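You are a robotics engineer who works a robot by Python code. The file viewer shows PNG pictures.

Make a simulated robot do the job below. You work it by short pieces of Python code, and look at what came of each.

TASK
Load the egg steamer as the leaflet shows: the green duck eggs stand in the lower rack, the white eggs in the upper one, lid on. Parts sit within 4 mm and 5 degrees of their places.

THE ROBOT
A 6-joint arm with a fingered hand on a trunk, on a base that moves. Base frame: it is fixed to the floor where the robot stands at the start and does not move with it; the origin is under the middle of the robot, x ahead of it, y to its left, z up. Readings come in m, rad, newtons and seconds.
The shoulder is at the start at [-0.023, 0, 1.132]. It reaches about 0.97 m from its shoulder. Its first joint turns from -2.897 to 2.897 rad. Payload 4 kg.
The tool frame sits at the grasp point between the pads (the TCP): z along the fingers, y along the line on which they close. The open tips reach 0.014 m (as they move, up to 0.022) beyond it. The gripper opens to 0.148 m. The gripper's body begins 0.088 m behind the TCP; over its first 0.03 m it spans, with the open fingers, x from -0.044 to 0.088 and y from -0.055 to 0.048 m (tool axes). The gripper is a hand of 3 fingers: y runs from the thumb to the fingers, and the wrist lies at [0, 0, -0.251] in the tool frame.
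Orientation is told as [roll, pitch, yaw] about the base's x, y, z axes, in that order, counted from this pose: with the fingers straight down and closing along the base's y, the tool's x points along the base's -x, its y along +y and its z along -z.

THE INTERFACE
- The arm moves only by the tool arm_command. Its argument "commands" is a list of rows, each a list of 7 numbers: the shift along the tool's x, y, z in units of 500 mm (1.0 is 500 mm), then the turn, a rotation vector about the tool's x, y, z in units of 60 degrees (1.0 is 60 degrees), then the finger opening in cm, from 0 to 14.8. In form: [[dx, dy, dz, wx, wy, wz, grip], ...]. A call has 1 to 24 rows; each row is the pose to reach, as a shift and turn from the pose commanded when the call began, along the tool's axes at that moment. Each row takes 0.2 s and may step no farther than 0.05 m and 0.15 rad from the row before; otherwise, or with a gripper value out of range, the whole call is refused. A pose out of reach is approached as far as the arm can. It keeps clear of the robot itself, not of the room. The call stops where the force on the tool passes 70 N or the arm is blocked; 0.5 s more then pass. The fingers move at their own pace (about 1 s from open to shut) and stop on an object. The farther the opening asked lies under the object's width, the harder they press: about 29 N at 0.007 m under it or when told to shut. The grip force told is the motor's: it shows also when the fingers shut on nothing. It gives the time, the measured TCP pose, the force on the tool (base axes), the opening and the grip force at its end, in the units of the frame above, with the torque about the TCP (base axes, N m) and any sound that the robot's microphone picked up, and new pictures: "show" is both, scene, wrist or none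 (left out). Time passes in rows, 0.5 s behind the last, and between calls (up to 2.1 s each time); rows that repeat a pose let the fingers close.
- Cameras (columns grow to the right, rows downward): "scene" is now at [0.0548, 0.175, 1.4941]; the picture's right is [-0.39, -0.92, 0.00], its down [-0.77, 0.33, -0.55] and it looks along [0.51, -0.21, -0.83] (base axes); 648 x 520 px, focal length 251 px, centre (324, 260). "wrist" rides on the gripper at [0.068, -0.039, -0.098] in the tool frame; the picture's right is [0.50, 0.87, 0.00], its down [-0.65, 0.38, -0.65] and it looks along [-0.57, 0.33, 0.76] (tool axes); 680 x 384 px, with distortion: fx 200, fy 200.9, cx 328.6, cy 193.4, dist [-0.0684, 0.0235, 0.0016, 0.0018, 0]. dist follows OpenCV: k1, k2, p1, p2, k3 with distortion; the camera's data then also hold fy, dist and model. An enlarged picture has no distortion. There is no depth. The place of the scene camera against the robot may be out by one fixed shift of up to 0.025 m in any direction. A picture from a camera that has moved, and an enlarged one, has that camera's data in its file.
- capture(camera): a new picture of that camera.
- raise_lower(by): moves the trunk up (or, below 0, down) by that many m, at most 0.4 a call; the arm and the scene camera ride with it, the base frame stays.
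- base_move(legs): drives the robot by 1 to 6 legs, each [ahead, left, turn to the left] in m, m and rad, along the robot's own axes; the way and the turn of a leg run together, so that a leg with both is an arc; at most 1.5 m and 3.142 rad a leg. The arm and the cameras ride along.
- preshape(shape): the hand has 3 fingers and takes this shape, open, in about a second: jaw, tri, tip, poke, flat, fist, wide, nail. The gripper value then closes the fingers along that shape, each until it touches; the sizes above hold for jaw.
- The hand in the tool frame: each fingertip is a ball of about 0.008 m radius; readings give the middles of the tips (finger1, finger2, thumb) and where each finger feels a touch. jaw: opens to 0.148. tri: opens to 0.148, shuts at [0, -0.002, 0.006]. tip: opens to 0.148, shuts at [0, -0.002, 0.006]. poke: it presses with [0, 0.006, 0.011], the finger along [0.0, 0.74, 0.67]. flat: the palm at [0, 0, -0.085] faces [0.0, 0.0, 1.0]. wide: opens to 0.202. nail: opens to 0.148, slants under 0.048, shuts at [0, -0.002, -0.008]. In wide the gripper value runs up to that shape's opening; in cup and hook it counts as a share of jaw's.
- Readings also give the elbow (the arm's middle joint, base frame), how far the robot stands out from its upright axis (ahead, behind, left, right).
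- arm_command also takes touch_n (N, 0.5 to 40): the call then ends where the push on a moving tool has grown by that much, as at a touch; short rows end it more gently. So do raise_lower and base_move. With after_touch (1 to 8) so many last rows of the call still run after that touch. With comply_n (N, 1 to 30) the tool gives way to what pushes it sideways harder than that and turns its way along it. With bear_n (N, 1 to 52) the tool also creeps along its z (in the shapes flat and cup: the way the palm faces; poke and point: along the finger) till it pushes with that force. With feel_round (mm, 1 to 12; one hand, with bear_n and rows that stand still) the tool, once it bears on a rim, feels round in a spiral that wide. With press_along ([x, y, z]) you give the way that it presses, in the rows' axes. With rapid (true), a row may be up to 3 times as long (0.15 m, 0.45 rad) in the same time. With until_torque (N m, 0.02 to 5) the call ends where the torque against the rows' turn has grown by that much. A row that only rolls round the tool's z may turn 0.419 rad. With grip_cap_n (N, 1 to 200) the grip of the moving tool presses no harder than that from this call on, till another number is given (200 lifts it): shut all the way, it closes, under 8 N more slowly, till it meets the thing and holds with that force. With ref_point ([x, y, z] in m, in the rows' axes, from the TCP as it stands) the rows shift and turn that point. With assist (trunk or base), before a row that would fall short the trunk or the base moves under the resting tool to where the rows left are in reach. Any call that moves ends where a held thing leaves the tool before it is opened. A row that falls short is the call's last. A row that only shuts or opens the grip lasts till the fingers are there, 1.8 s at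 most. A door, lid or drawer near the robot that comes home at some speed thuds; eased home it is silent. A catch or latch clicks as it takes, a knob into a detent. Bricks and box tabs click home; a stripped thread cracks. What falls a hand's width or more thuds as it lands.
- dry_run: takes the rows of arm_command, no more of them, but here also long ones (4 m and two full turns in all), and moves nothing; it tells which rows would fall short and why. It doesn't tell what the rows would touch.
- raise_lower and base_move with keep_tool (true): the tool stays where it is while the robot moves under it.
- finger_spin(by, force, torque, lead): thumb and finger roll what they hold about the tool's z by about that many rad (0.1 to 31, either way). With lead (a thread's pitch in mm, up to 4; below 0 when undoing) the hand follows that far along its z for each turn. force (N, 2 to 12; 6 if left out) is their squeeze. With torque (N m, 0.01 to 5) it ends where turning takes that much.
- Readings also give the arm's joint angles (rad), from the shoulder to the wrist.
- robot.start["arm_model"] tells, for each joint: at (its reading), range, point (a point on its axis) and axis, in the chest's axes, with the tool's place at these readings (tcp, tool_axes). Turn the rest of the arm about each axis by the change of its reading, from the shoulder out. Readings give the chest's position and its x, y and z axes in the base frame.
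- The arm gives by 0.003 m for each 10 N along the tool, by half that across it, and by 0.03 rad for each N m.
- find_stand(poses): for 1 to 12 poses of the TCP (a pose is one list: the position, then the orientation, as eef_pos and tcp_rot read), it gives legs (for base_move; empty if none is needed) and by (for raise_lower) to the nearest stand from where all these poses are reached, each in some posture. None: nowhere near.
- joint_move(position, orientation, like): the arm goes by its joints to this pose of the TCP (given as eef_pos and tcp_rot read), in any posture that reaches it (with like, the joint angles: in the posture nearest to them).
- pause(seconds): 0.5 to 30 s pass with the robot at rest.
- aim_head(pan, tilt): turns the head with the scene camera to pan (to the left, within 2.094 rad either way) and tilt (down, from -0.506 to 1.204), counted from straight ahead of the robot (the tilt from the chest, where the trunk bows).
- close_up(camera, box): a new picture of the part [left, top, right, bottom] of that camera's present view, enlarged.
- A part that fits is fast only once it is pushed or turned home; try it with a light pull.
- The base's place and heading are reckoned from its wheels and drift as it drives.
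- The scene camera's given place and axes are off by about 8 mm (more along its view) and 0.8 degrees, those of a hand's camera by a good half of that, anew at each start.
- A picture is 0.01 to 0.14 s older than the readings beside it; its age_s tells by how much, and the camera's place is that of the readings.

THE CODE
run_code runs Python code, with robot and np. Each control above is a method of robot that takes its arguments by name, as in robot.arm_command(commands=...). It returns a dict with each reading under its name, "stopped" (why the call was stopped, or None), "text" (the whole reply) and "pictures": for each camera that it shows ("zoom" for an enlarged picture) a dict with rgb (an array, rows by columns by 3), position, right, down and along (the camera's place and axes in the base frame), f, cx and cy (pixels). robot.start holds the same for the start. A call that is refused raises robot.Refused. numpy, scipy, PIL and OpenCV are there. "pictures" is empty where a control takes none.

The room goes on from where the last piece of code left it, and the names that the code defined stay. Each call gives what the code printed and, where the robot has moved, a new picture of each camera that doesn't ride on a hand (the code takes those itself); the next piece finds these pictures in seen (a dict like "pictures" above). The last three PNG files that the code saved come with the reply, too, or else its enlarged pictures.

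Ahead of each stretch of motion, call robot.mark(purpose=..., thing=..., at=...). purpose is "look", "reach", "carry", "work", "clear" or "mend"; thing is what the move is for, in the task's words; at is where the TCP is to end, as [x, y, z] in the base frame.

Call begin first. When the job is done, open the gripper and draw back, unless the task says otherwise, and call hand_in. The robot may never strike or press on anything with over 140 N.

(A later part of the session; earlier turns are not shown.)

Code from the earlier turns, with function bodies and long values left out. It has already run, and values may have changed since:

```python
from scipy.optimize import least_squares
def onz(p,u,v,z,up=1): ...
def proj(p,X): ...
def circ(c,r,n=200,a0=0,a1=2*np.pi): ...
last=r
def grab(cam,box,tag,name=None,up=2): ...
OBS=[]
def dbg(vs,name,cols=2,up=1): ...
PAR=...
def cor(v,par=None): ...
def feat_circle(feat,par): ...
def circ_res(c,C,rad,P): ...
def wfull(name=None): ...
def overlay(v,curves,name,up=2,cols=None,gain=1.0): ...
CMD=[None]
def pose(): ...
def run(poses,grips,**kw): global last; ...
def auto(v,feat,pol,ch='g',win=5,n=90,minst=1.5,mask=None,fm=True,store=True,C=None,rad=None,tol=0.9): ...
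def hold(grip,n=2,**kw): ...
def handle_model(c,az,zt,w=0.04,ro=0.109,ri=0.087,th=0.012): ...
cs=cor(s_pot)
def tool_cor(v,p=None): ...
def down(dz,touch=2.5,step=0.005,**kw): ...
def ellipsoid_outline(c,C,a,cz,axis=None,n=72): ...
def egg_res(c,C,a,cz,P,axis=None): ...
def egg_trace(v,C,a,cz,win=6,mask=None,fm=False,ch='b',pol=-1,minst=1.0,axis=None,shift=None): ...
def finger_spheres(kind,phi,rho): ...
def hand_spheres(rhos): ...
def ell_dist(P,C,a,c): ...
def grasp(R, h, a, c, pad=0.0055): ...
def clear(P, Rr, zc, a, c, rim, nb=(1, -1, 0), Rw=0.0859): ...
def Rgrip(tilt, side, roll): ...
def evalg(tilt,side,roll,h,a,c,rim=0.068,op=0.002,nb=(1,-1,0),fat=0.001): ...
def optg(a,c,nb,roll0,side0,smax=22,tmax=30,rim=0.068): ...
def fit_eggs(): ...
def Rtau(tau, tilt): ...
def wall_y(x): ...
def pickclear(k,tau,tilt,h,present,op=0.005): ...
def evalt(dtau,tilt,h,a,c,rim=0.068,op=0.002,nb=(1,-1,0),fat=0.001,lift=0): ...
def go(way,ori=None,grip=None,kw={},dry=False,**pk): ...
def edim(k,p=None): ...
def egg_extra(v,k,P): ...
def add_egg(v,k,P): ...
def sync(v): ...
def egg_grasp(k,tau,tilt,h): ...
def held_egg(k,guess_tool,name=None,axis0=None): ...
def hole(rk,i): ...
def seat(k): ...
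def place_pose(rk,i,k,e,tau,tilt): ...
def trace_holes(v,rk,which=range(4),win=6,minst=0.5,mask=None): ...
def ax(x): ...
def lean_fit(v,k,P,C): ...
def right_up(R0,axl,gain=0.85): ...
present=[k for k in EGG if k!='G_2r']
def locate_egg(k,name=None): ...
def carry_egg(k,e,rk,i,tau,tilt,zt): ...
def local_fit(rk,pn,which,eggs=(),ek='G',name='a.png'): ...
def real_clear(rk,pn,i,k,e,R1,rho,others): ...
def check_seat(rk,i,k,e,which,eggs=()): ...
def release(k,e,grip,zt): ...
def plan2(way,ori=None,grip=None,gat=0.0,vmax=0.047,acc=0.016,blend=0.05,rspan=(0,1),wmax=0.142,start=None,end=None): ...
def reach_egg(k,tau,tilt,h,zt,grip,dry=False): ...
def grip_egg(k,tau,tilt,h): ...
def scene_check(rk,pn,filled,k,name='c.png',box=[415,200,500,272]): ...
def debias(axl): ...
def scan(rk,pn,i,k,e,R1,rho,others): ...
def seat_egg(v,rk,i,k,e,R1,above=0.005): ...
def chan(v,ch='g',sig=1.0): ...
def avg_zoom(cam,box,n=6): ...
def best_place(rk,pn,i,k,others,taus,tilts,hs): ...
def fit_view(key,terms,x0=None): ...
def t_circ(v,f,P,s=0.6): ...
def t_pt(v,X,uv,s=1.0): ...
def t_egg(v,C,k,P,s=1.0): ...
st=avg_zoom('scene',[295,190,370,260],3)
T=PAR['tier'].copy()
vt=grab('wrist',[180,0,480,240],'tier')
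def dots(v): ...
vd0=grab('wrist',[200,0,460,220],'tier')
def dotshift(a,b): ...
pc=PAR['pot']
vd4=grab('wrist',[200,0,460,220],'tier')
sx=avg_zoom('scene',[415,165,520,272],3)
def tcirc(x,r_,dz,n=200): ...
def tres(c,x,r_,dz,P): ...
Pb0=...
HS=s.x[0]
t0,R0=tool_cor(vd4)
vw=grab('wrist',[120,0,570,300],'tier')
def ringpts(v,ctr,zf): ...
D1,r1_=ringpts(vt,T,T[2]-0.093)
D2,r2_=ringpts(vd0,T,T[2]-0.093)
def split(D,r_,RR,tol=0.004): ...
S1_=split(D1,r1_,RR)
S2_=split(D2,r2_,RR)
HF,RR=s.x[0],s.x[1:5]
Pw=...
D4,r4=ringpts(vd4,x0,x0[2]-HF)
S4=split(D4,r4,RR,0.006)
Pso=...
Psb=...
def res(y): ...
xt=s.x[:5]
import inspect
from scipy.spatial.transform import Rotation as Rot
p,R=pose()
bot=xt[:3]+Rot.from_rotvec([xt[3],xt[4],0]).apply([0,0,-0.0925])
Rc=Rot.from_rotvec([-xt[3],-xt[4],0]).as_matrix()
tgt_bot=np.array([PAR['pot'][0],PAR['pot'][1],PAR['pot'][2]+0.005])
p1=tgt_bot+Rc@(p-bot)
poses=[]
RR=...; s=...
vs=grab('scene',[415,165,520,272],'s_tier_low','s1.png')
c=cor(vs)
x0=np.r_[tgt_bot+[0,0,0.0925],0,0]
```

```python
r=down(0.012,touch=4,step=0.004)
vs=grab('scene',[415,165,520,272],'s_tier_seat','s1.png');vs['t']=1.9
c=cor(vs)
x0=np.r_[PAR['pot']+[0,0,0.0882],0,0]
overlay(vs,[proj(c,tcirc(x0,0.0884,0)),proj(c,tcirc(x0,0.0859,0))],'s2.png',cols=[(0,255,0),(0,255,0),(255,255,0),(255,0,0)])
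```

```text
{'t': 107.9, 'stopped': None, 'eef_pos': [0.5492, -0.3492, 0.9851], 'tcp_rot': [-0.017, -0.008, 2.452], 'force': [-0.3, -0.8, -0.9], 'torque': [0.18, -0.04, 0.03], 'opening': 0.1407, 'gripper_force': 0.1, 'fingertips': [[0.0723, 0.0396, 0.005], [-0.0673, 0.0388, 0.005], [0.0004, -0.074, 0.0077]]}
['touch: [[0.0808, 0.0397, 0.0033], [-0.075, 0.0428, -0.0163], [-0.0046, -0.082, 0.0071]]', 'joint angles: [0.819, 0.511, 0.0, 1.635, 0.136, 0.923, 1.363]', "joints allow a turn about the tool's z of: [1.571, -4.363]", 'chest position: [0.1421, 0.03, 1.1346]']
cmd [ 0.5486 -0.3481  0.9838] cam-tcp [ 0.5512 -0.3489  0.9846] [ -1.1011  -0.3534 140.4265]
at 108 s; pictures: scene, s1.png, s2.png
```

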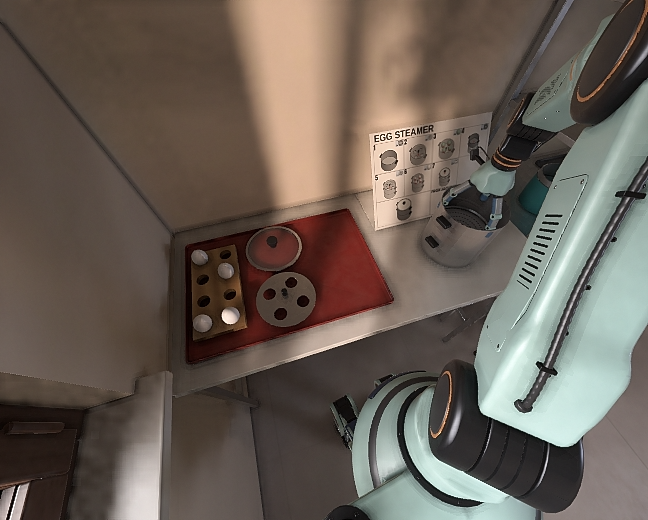

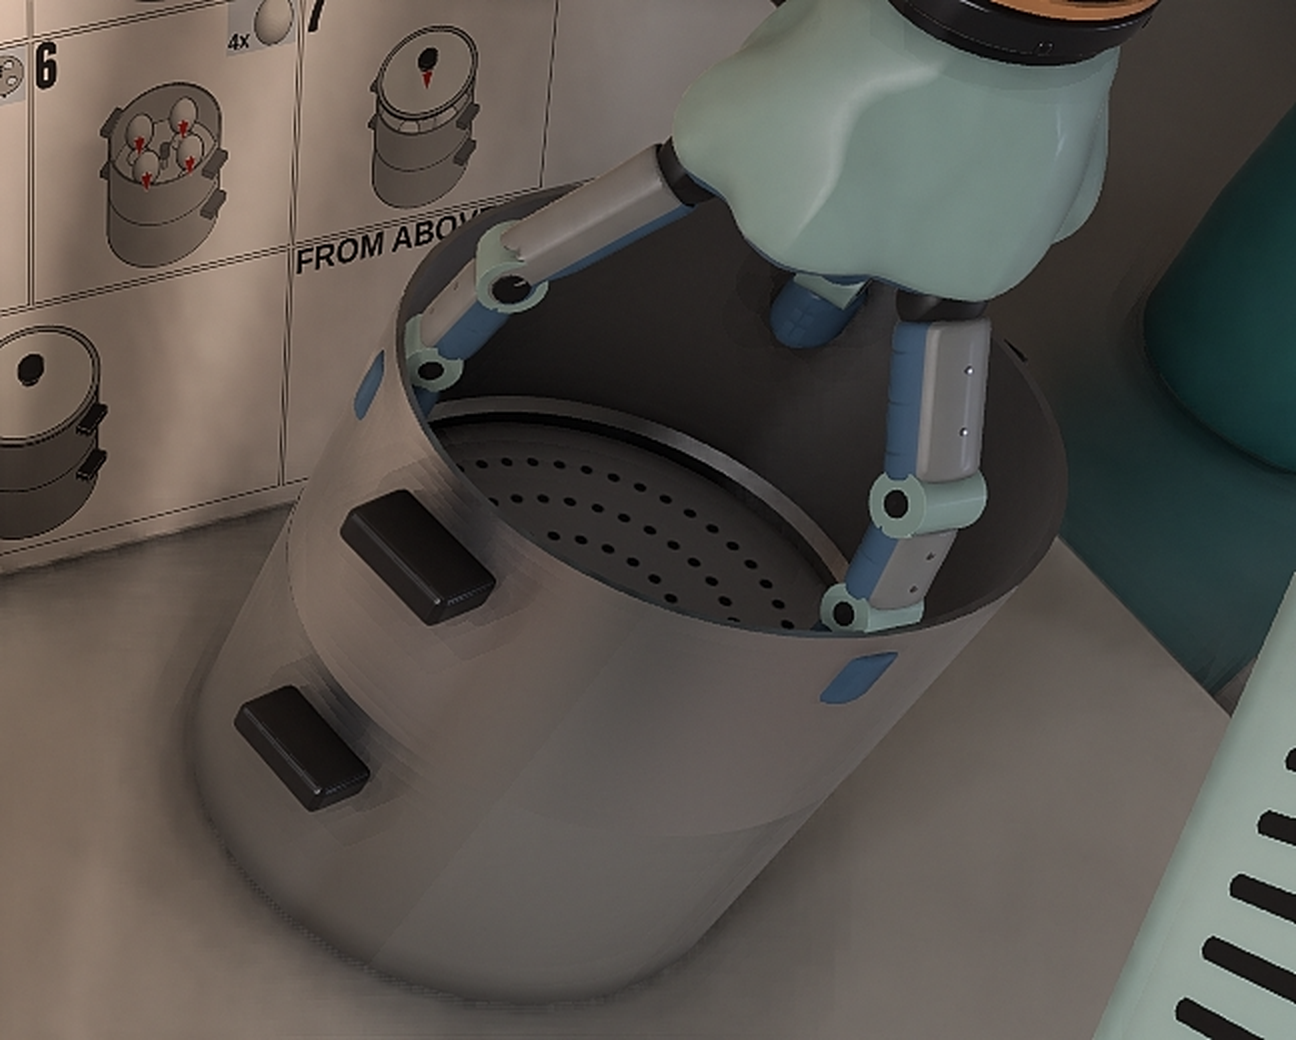

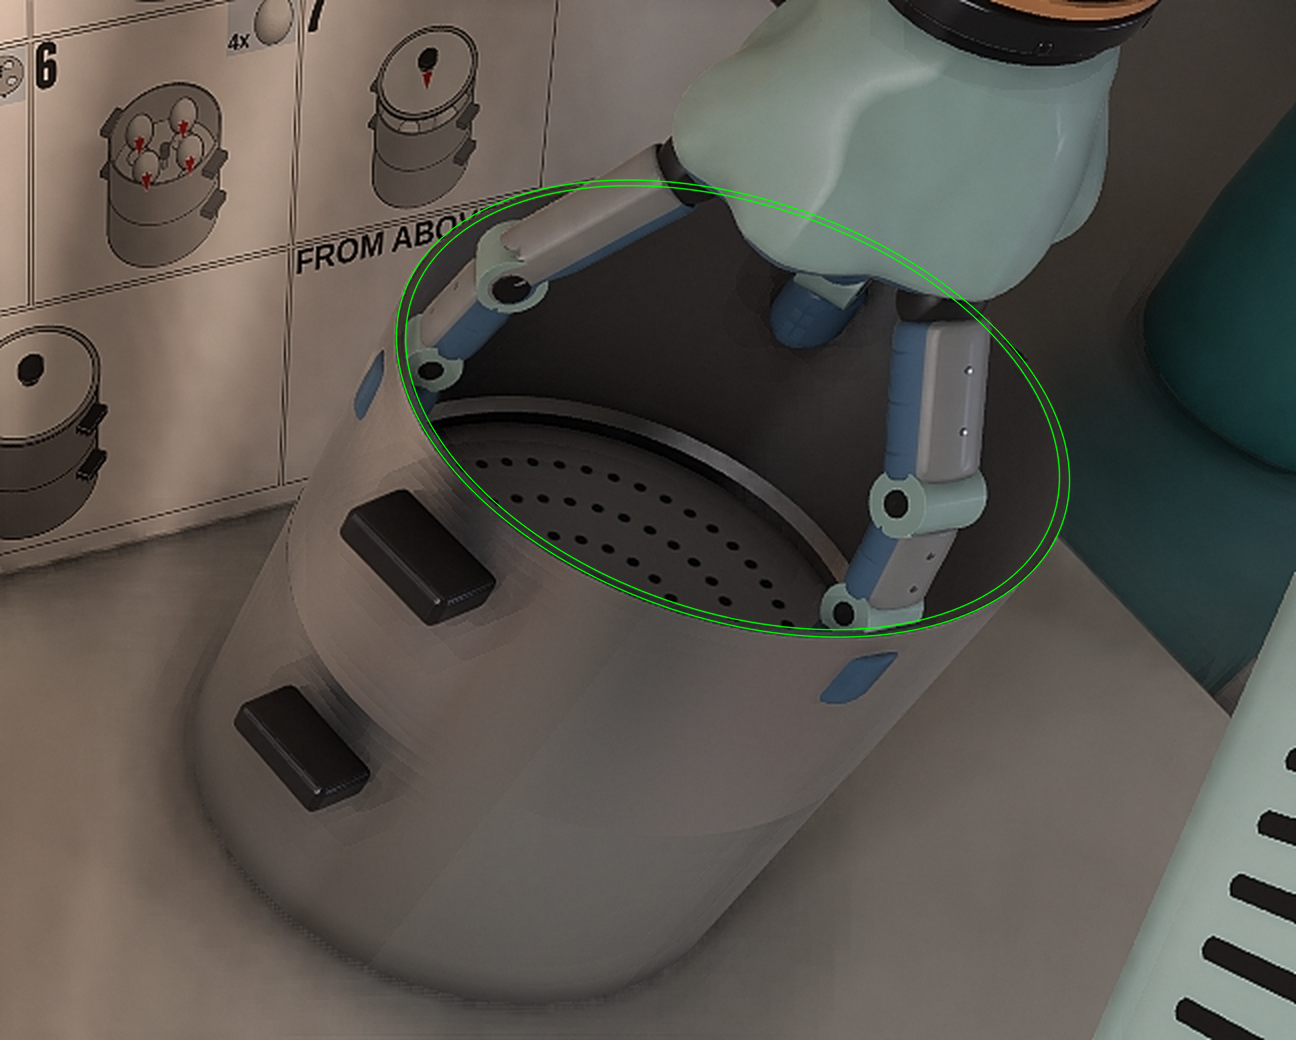

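```python
p,R=pose()
robot.mark(purpose='clear',thing='upper tier',at=[float(p[0]),float(p[1]),1.05])
r=hold(11.5,n=1)
print(r['text'][:600])
```

```text
{'t': 109.0, 'stopped': None, 'eef_pos': [0.5493, -0.349, 0.9854], 'tcp_rot': [-0.013, -0.004, 2.453], 'force': [-0.1, -0.7, -0.1], 'torque': [0.0, 0.0, 0.0], 'opening': 0.1231, 'gripper_force': 0.0, 'fingertips': [[0.0582, 0.0333, 0.0057], [-0.0582, 0.034, 0.0062], [0.0002, -0.0669, 0.0061]]}
['mean force: [-0.23, -0.71, 0.27]', 'joint angles: [0.817, 0.51, 0.0, 1.639, 0.133, 0.92, 1.367]', "joints allow a turn about the tool's z of: [1.571, -4.363]", 'chest position: [0.1421, 0.0302, 1.1346]']
cmd [ 0.5486 -0.3481  0.9838] cam-tcp [ 0.5508 -0.3484  0.9858] [ -0.8065  -0.1663 140.6418]
t: 109.0
eef_pos: [0.5493, -0.349, 0.9854]
tcp_rot: [-0.013, -0.004, 2.453]
force: [-0.1, -0.7, -0.1]
mean force: [-0.23, -0.71, 0.27]
torque: [0.0, 0.0, 0.0]
opening: 0.1231
gripper_force: 0.0
shape: jaw
fingertips: [[0.0582, 0.0333, 0.0057], [-0.0582, 0.034, 0.0062], [0.0002, -0.0669, 0.0061]]
joint angles: [0.817, 0.51, 0.0, 1.639, 0.133, 0.92, 1.367]
elbow: [0.3569, -0.1278, 1.4185]
joints allow a turn about the tool's z of: [1.571, -4.363]
trunk travel left (down, up): [-0.281, 0.036]
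robot x, y, heading: [0.1947, 0.0265, 0.002]
stands out: [0.462, 0.274, 0.353, 0.461]
chest position: [0.
at 109 s; pictures: scene
```

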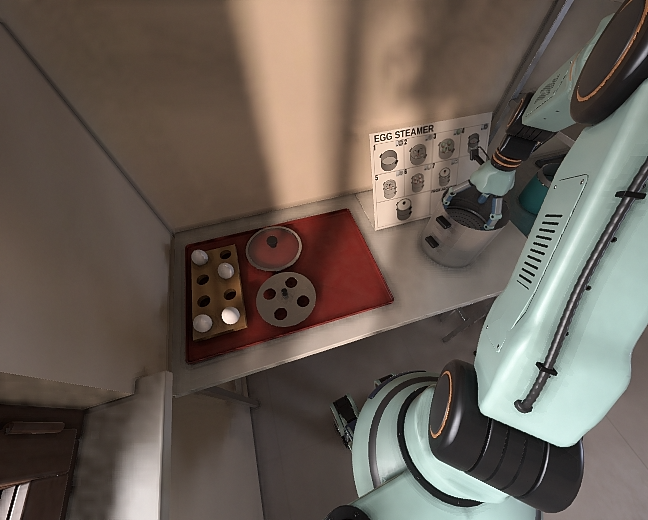

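```python
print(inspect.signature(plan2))
p,R=pose();r2=PAR['r2']
hov=np.array([r2[0],r2[1],0.94])
way=[[p[0],p[1],1.065],[p[0]+0.005,p[1]+0.17,1.065],[hov[0],hov[1]-0.02,1.0],hov]
go(way,(-262,0),3.6,gat=0.02,rspan=(0.1,0.95),blend=0.04,dry=True,vmax=0.049,start=[0.008,0.016,0.026,0.038],end=[0.01,0.022,0.036])
```

```text
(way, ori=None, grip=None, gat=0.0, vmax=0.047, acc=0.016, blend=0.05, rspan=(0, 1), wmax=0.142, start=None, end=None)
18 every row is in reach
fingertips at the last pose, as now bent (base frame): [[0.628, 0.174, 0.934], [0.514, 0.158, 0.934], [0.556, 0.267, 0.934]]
at 109 s; pictures: scene
```

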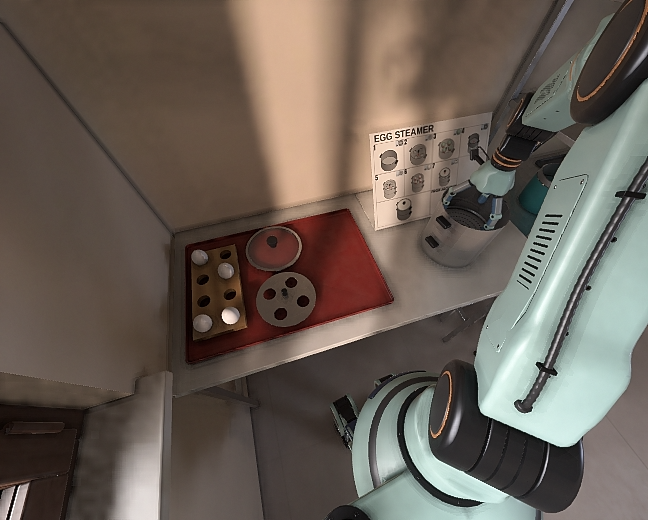

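```python
robot.mark(purpose='reach',thing='second rack',at=[float(r2[0]),float(r2[1]),0.892])
r=go(way,(-262,0),3.6,gat=0.0,rspan=(0.1,0.95),blend=0.04,vmax=0.049,start=[0.008,0.016,0.026,0.038],end=[0.01,0.022,0.036])
w=wfull('w1.png')
vr=grab('wrist',[230,20,530,300],'rack2')
c=cor(vr)
overlay(vr,[proj(c,circ(*feat_circle(('r2','h%d'%i),PAR))) for i in range(4)]+[proj(c,circ(r2[:3],0.0831,200)),proj(c,circ(r2[:3]+[0,0,0.0421],0.008,40))],'w2.png',gain=1.3)
vs=grab('scene',[415,165,520,272],'s_tier_free','s1.png');vs['t']=1.9
```

```text
{'t': 113.2, 'stopped': None, 'eef_pos': [0.5657, 0.199, 0.9385], 'tcp_rot': [0.005, 0.006, -2.996], 'force': [-0.6, 0.2, 0.8], 'torque': [0.0, 0.02, -0.03], 'opening': 0.0364, 'gripper_force': 0.0, 'fingertips': [[0.0218, 0.0122, 0.0061], [-0.0229, 0.0129, 0.0054], [0.0005, -0.0264, 0.0066]]}
['joint angles: [-0.417, 0.337, 0.0, 2.079, -0.098, 0.609, 1.922]', "joints allow a turn about the tool's z of: [1.047, -4.887]", 'chest position: [0.1421, 0.0302, 1.1346]']
cmd [0.5653 0.1997 0.94  ] cam-tcp [0.5651 0.2003 0.9374] [   0.1146    0.3382 -171.771 ]
at 113 s; pictures: scene, w1.png, w2.png, s1.png
```

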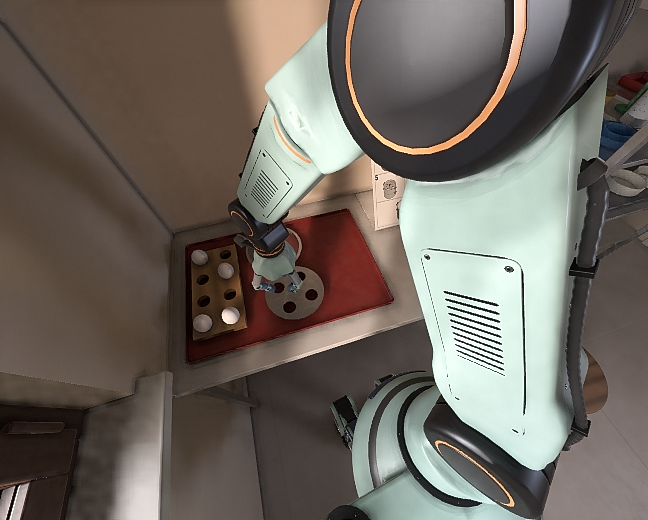

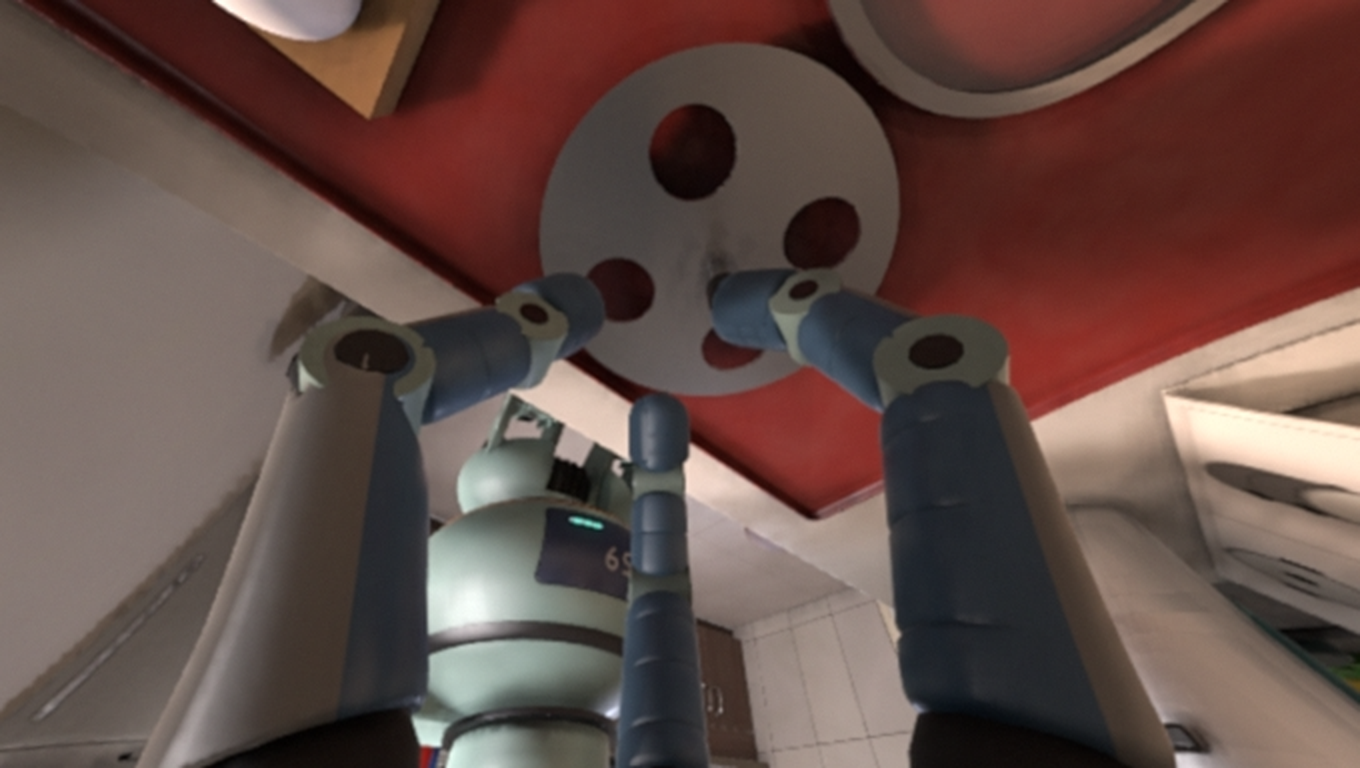

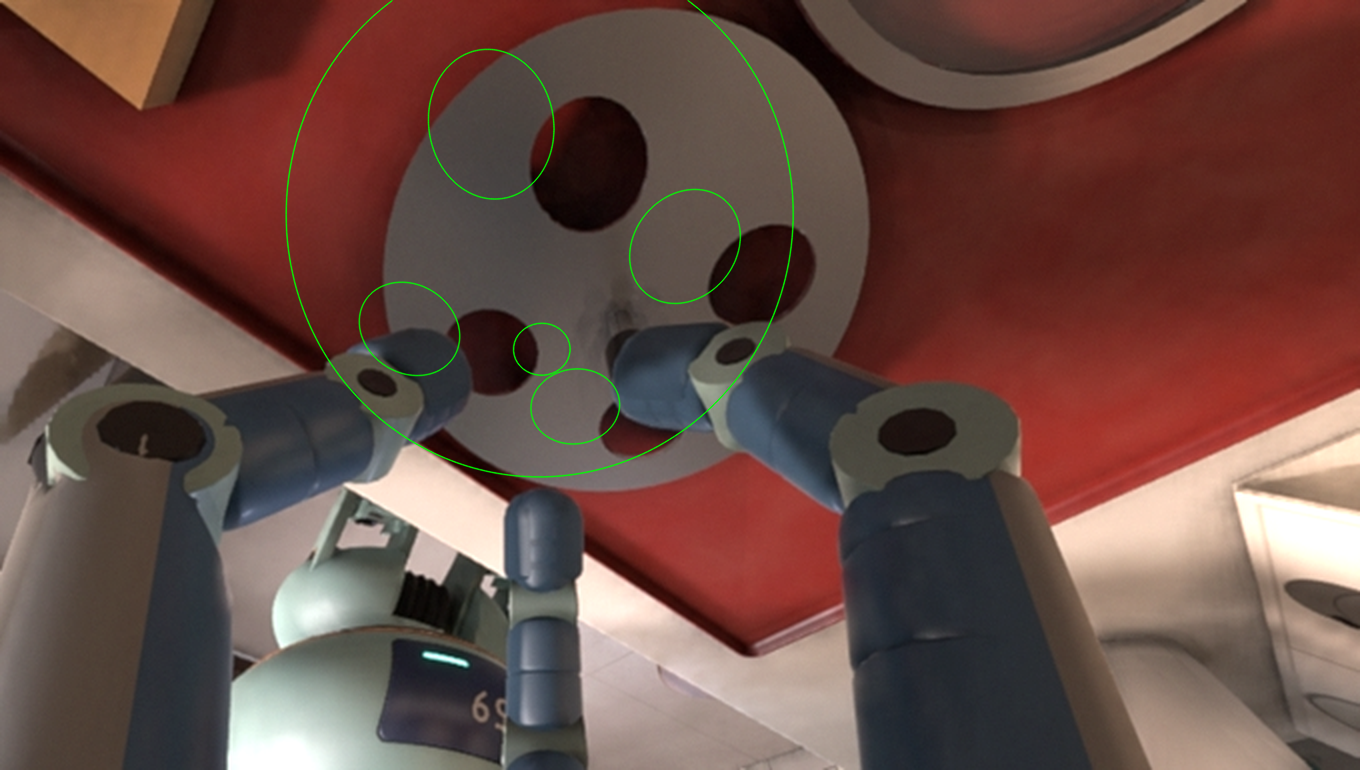

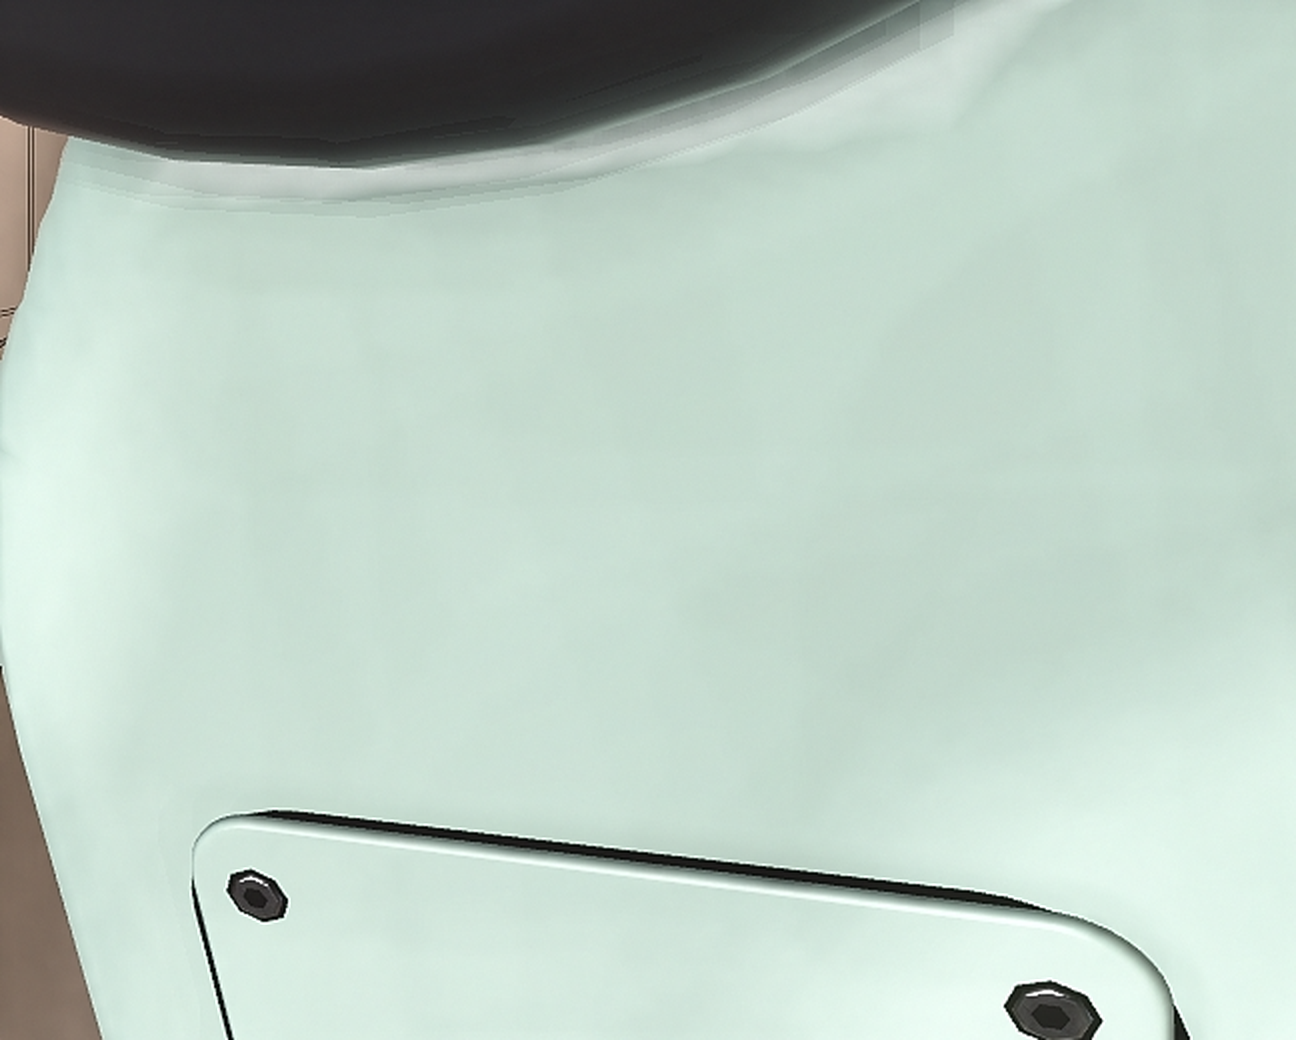

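```python
print(last['text'])
c=cor(vr)
hp=np.array([[589,163],[763,272],[492,352],[645,425]])/2
H=np.array([onz(c,u,r2[2]) for u in hp]).reshape(-1,3);print(H)
vs2=grab('scene',[175,215,345,345],'s_left','s2.png');vs2['t']=1.9
cs=cor(vs2)
overlay(vs2,[proj(cs,circ(r2[:3],0.0831,200)),proj(cs,circ(PAR['lid'],0.0899,200))]+[ellipsoid_outline(cs,PAR[k],*edim(k)) for k in present],'s2.png')
```

```text
t: 113.2
eef_pos: [0.5657, 0.199, 0.9385]
tcp_rot: [0.005, 0.006, -2.996]
force: [-0.6, 0.2, 0.8]
torque: [0.0, 0.02, -0.03]
opening: 0.0364
gripper_force: 0.0
shape: jaw
fingertips: [[0.0218, 0.0122, 0.0061], [-0.0229, 0.0129, 0.0054], [0.0005, -0.0264, 0.0066]]
joint angles: [-0.417, 0.337, 0.0, 2.079, -0.098, 0.609, 1.922]
elbow: [0.3599, 0.095, 1.4516]
joints allow a turn about the tool's z of: [1.047, -4.887]
trunk travel left (down, up): [-0.281, 0.036]
robot x, y, heading: [0.1947, 0.0265, 0.002]
stands out: [0.459, 0.274, 0.353, 0.26]
chest position: [0.1421, 0.0302, 1.1346]
chest axes: [[0.992, 0.0008, -0.126], [-0.0008, 1.0, 0.0], [0.126, 0.0001, 0.992]]
head pan, tilt: [-0.4, 0.988]
Traceback (most recent call last):
  File "code89", line 4, in <module>
    H=np.array([onz(c,u,r2[2]) for u in hp]).reshape(-1,3);print(H)
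                ~~~^^^^^^^^^^^
TypeError: onz() missing 1 required positional argument: 'z'
at 113 s; pictures: none, as the robot has not moved
```

```python
H=np.array([onz(c,u[0],u[1],r2[2]) for u in hp]).reshape(-1,3);print(H)
vs2=grab('scene',[175,215,345,345],'s_left','s2.png');vs2['t']=1.9
cs=cor(vs2)
overlay(vs2,[proj(cs,circ(r2[:3],0.0831,200)),proj(cs,circ(PAR['lid'],0.0899,200))]+[ellipsoid_outline(cs,PAR[k],*edim(k)) for k in present],'s2.png')
PAR['r2old']=PAR['r2'].copy()
cen=(H[1]+H[2])/2;ang=np.arctan2(*(H[0]-cen)[[1,0]]);print(cen,np.degrees(ang),np.degrees(np.arctan2(*(H[2]-H[1])[[1,0]])))
```

```text
[[0.6048 0.2122 0.8484]
 [0.6167 0.1449 0.8484]
 [0.5369 0.2004 0.8484]
 [0.5482 0.1317 0.8484]]
[0.5768 0.1726 0.8484] 54.69012469549452 145.16949677639457
at 113 s; pictures: s2.png
```

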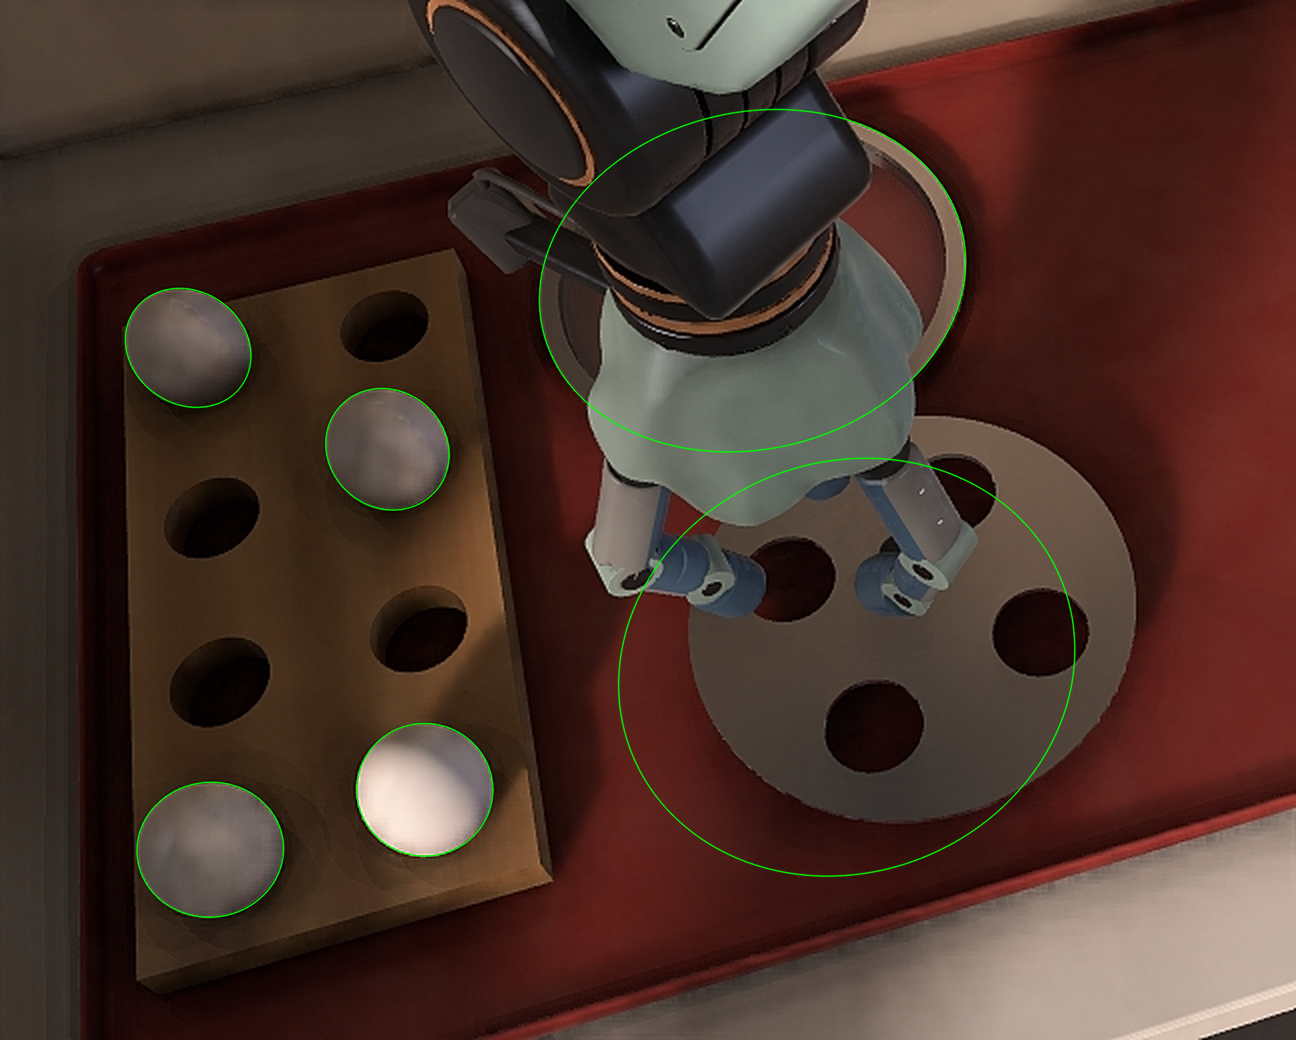

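```python
PAR['r2']=np.array([0.5768,0.1726,0.8484,np.radians(54.8)])
def rack_obs(views,rk,plate_pol=-1,plate_ch='g',which=range(4),win=5):
    n0=len(OBS)
    for v in views:
        v['dbg']=[]
        fm=v['cam']=='wrist'
        for i in which:
            C,rad=feat_circle((rk,'h%d'%i),PAR);c=cor(v);uc=proj(c,C)[0]
            far=proj(c,C+0.01*np.r_[(C-c['position'])[:2]/np.linalg.norm((C-c['position'])[:2]),0])[0]-uc;far/=np.linalg.norm(far)
            m=lambda P:(((P-uc)@far)/np.linalg.norm(P-uc,axis=1)<0.35)
            auto(v,(rk,'h%d'%i),1,'g',n=48,win=win,minst=1.0,mask=m,fm=fm)
        if plate_pol:
            C,rad=feat_circle((rk,'plate'),PAR);c=cor(v);uc=proj(c,C)[0]
            far=proj(c,C+0.01*np.r_[(C-c['position'])[:2]/np.linalg.norm((C-c['position'])[:2]),0])[0]-uc;far/=np.linalg.norm(far)
            auto(v,(rk,'plate'),plate_pol,plate_ch,n=120,win=win,minst=1.0,fm=fm,mask=lambda P:(((P-uc)@far)/np.linalg.norm(P-uc,axis=1)>-0.5))
    obs=OBS[n0:];del OBS[n0:];return obs
obs=rack_obs([vr,vs2],'r2')
key='vw_%.1f'%vr['t'];r0=PAR['r2'].copy()
def un(x):
    p=dict(PAR);p[key]=x[:6];p['r2']=r0+[x[6],x[7],0,x[8]];return p
def res(x):
    p=un(x);out=[x[:3]/0.0015,x[3:6]/0.003]
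    for v,f,P in obs: out.append(circ_res(cor(v,p),*feat_circle(f,p),P)/0.6*np.sqrt(min(1,16/len(P))))
    return np.concatenate(out)
s=least_squares(res,np.zeros(9),x_scale=0.001,loss='soft_l1');PAR.update(un(s.x));print(s.x,s.cost,PAR['r2'],np.degrees(PAR['r2'][3]))
t0,R0=tool_cor(vr);print(t0,CMD[0][0])
dbg([vr,vs2],'a.png')
```

```text
('r2', 'h0') 27 shift mm [-1.5 -1.5 -0.3]
('r2', 'h1') 24 shift mm [-1.1 -0.9 -0.3]
('r2', 'h2') 8 shift mm [-1.7 -0.8  0. ]
('r2', 'h3') 29 shift mm [-2.3 -1.  -0.4]
('r2', 'plate') 58 shift mm [-1.8 -1.2 -0.5]
('r2', 'h0') 26 shift mm [-2.  -1.7 -0.2]
('r2', 'h1') 32 shift mm [-2.2 -0.9 -0.2]
('r2', 'h2') 32 shift mm [-2.8 -1.  -0.1]
('r2', 'h3') 24 shift mm [-3.  -2.  -0.4]
('r2', 'plate') 55 shift mm [-2.2 -1.4 -0. ]
[-0.0001  0.0002  0.0012  0.0002 -0.0002 -0.0015 -0.0022 -0.0014 -0.0107] 16.74651515929792 [0.5746 0.1712 0.8484 0.9458] 54.18756183527937
[0.5649 0.2005 0.9386] [0.5653 0.1997 0.94  ]
at 113 s; pictures: a.png
```

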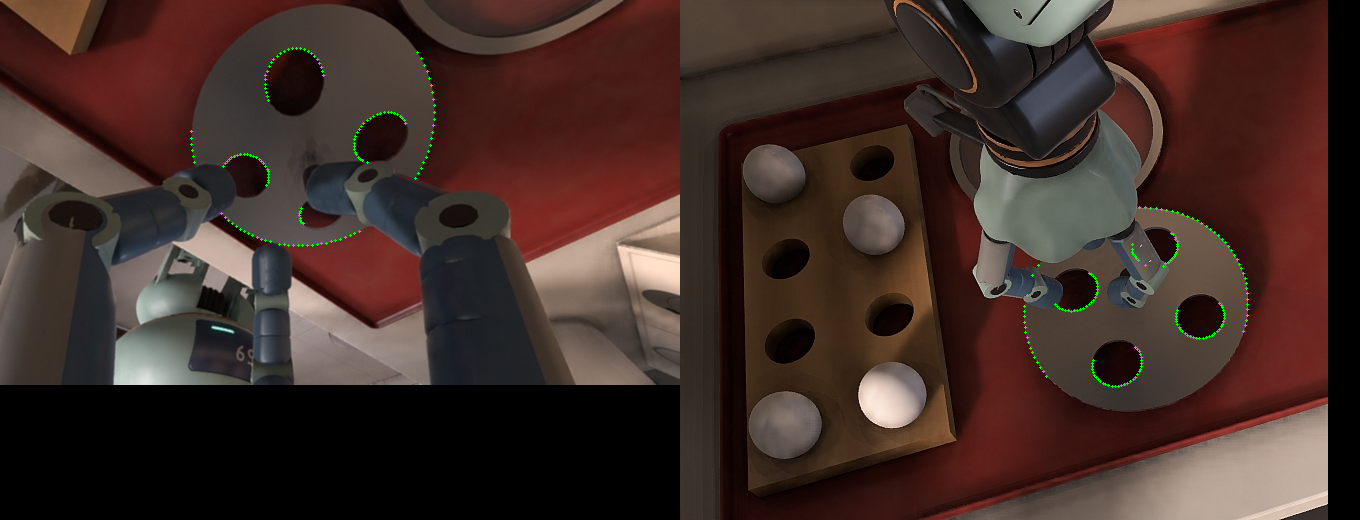

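```python
sync(vr);r2=PAR['r2'];g=np.array([r2[0],r2[1],0.8915])
robot.mark(purpose='reach',thing='second rack',at=[float(x) for x in g])
r=go([g+[0,0,0.036],g],acc=0.008,blend=0.018)
def fit_rack(rk,views,free_z=False,sv=0.0015,**kw):
    obs=rack_obs(views,rk,**kw);vw=[v for v in views if v['cam']=='wrist'][0]
    key='vw_%.1f'%vw['t'];r0=PAR[rk].copy()
    def un(x):
        p=dict(PAR);p[key]=x[:6];p[rk]=r0+[x[6],x[7],x[9],x[8]];return p
    def res(x):
        p=un(x);out=[x[:3]/sv,x[3:6]/0.003,[x[9]/(0.02 if free_z else 1e-5)]]
        for v,f,P in obs: out.append(circ_res(cor(v,p),*feat_circle(f,p),P)/0.6*np.sqrt(min(1,16/len(P))))
        return np.concatenate(out)
    s=least_squares(res,np.zeros(10),x_scale=0.001,loss='soft_l1');PAR.update(un(s.x));print(s.x,round(s.cost,1),PAR[rk],np.degrees(PAR[rk][3]))
    t0,R0=tool_cor(vw);print('tcp',t0,'rack in tool',R0.T@(PAR[rk][:3]-t0));return t0,R0
vr=grab('wrist',[200,0,500,280],'rack2');vs2=grab('scene',[250,250,345,330],'s_left');vs2['t']=1.9
t0,R0=fit_rack('r2',[vr,vs2])
dbg([vr,vs2],'a.png')
```

```text
true-cmd mm [-0.4  0.9 -1.4] rot deg [-0.06 -0.36  0.15]
{'t': 114.8, 'stopped': None, 'eef_pos': [0.5745, 0.1698, 0.8921], 'tcp_rot': [0.001, 0.005, -2.999], 'force': [0.7, -0.1, 0.7], 'torque': [0.01, -0.02, -0.04], 'opening': 0.0364, 'gripper_force': 0.1, 'fingertips': [[0.0218, 0.0122, 0.0061], [-0.0229, 0.0129, 0.0054], [0.0005, -0.0264, 0.0066]]}
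['joint angles: [-0.337, 0.433, 0.0, 2.098, -0.096, 0.487, 1.847]', "joints allow a turn about the tool's z of: [1.047, -4.887]", 'chest position: [0.1421, 0.0301, 1.1346]']
cmd [0.5746 0.1712 0.8915] cam-tcp [0.5754 0.1709 0.8915] [   0.0088    0.3381 -171.7219]
('r2', 'h0') 29 shift mm [ 0.6  0.7 -0.2]
('r2', 'h1') 9 shift mm [1.5 0.2 0. ]
('r2', 'h2') 19 shift mm [ 0.8  0.8 -0.2]
('r2', 'h3') 26 shift mm [ 0.5  0.9 -0.1]
('r2', 'plate') 53 shift mm [ 0.4  0.6 -0.2]
('r2', 'h0') 16 shift mm [-0.4  0.1 -0.3]
('r2', 'h1') 30 shift mm [-0.2 -0.  -0.1]
('r2', 'h2') 29 shift mm [-0.3  0.1 -0.1]
('r2', 'h3') 16 shift mm [-0.6  0.3 -0.5]
('r2', 'plate') 49 shift mm [-0.2 -0.1 -0. ]
[-0.0006 -0.0007  0.0005  0.0009 -0.0009 -0.001  -0.0001  0.      0.0002 -0.    ] 19.7 [0.5744 0.1712 0.8484 0.946 ] 54.20125495635313
tcp [0.5748 0.1703 0.8919] rack in tool [-0.0005 -0.0009  0.0435]
at 115 s; pictures: scene, a.png
```

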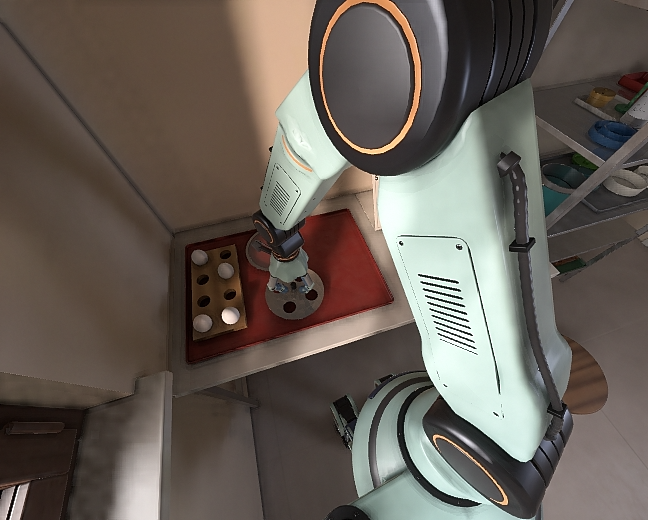

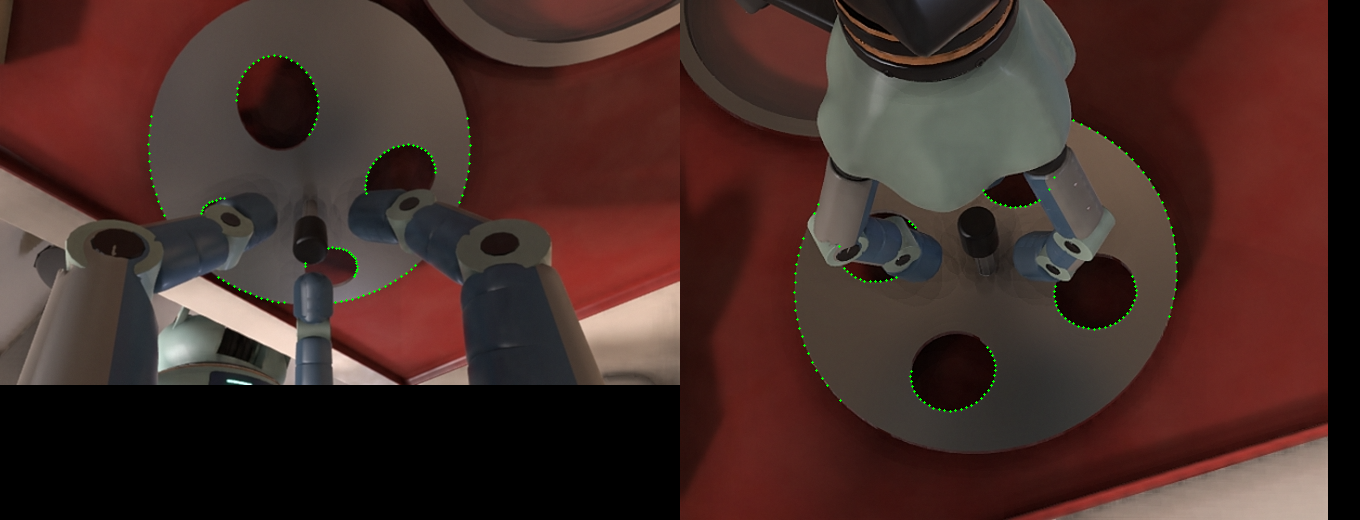

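```python
r=hold(0.0,3,grip_cap_n=20)
vr=grab('wrist',[200,0,500,280],'rack2');vs2=grab('scene',[250,250,345,330],'s_left');vs2['t']=1.9
t0,R0=fit_rack('r2',[vr,vs2])
dbg([vr,vs2],'a.png')
```

```text
{'t': 116.5, 'stopped': None, 'eef_pos': [0.5745, 0.1699, 0.8918], 'tcp_rot': [0.001, 0.005, -2.999], 'force': [-0.2, 0.5, 0.0], 'torque': [-0.02, -0.01, 0.02], 'opening': 0.0111, 'gripper_force': 19.7, 'fingertips': [[0.0109, 0.0073, 0.0051], [-0.012, 0.0079, 0.0059], [0.0003, -0.0115, 0.0051]]}
['mean force: [0.06, -0.17, 0.12]', 'touch: [[0.0058, 0.0041, 0.0051], [-0.0082, 0.0042, 0.0053], [0.0002, -0.0068, 0.0054]]', 'joint angles: [-0.337, 0.435, 0.0, 2.098, -0.096, 0.487, 1.847]', "joints allow a turn about the tool's z of: [1.047, -4.887]", 'chest position: [0.1422, 0.0302, 1.1346]']
cmd [0.5746 0.1712 0.8915] cam-tcp [0.5753 0.171  0.8912] [   0.0026    0.3502 -171.7166]
('r2', 'h0') 30 shift mm [ 1.6 -1.7 -0.2]
('r2', 'h1') 23 shift mm [ 1.4 -0.9 -0.1]
('r2', 'h2') 6 shift mm [ 0.  -0.9  0. ]
('r2', 'h3') 28 shift mm [ 0.3 -2.1 -0.1]
('r2', 'plate') 51 shift mm [ 1.  -1.6  0.1]
('r2', 'h0') 21 shift mm [ 1.  -2.6  0. ]
('r2', 'h1') 30 shift mm [ 0.6 -1.3 -0.1]
('r2', 'h2') 30 shift mm [-0.5 -1.4 -0. ]
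('r2', 'h3') 4 shift mm [ 0.8 -0.6 -0. ]
('r2', 'plate') 57 shift mm [ 0.4 -2.1  0. ]
[-0.     -0.001  -0.0001  0.0018  0.0027 -0.0025  0.0003 -0.002  -0.0177  0.    ] 23.6 [0.5747 0.1692 0.8484 0.9283] 53.188290097511455
tcp [0.5749 0.1704 0.8912] rack in tool [-0.0005  0.0012  0.0428]
at 117 s; pictures: scene, a.png
```

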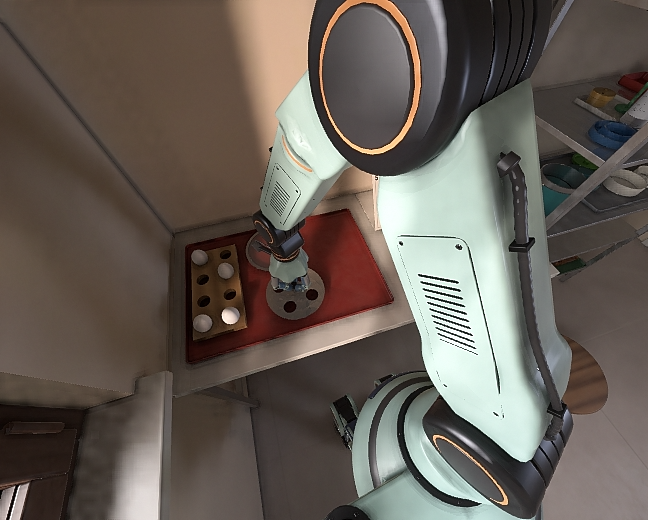

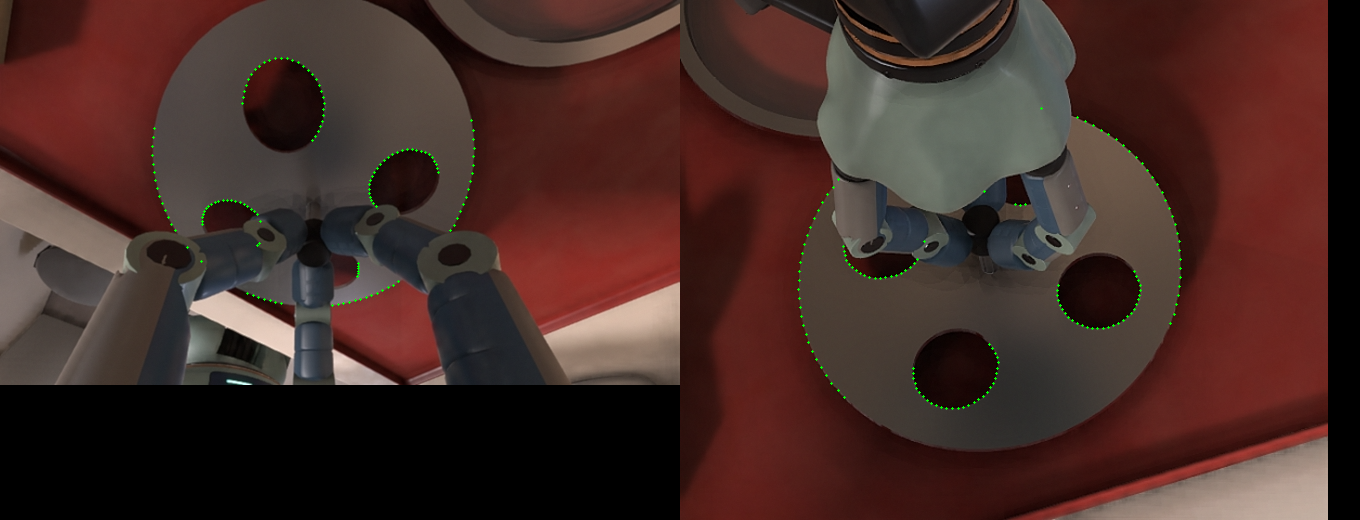

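```python
sync(vr)
PAR['tierU']=PAR['pot']+[0,0,0.0882]
erk=R0.T@(PAR['r2'][:3]-t0)
tau=-262+(92-np.degrees(PAR['r2'][3]));print(tau)
Rp=Rtau(tau,0);tg=np.r_[PAR['tierU'][:2],1.083]-np.r_[(Rp@erk)[:2],0]
p,_=pose()
way=[[p[0],p[1],0.98],[0.56,-0.07,1.105],[tg[0],tg[1],1.105],tg]
go(way,(tau,0),rspan=(0.1,0.9),blend=0.05,acc=0.011,dry=True)
robot.mark(purpose='carry',thing='second rack',at=[float(tg[0]),float(tg[1]),0.98])
r=go(way,(tau,0),rspan=(0.1,0.9),blend=0.05,acc=0.011)
w=wfull('w1.png')
vs=grab('scene',[415,150,525,272],'s_r2','s1.png');vs['t']=1.9
```

```text
true-cmd mm [ 0.3 -0.8 -0.3] rot deg [ 0.15 -0.19  0.14]
-223.18829009751147
18 every row is in reach
fingertips at the last pose, as now bent (base frame): [[0.561, -0.348, 1.082], [0.545, -0.365, 1.082], [0.539, -0.343, 1.082]]
{'t': 120.5, 'stopped': None, 'eef_pos': [0.5475, -0.3507, 1.0863], 'tcp_rot': [0.0, 0.0, -2.32], 'force': [0.8, 0.2, -1.2], 'torque': [0.0, 0.02, 0.01], 'opening': 0.0114, 'gripper_force': 20.2, 'fingertips': [[0.0109, 0.0073, 0.0051], [-0.012, 0.0079, 0.0059], [0.0002, -0.0108, 0.005]]}
['touch: [[0.0069, 0.0044, 0.0054], [-0.0064, 0.0052, 0.0061], [-0.0003, -0.0073, 0.0059]]', 'joint angles: [0.833, 0.391, 0.0, 1.524, 0.103, 1.143, -0.12]', "joints allow a turn about the tool's z of: [3.142, -2.793]", 'chest position: [0.1421, 0.0302, 1.1346]']
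cmd [ 0.5471 -0.3509  1.083 ] cam-tcp [ 0.5475 -0.3494  1.0859] [  -0.0258    0.0717 -132.8758]
at 121 s; pictures: scene, w1.png, s1.png
```

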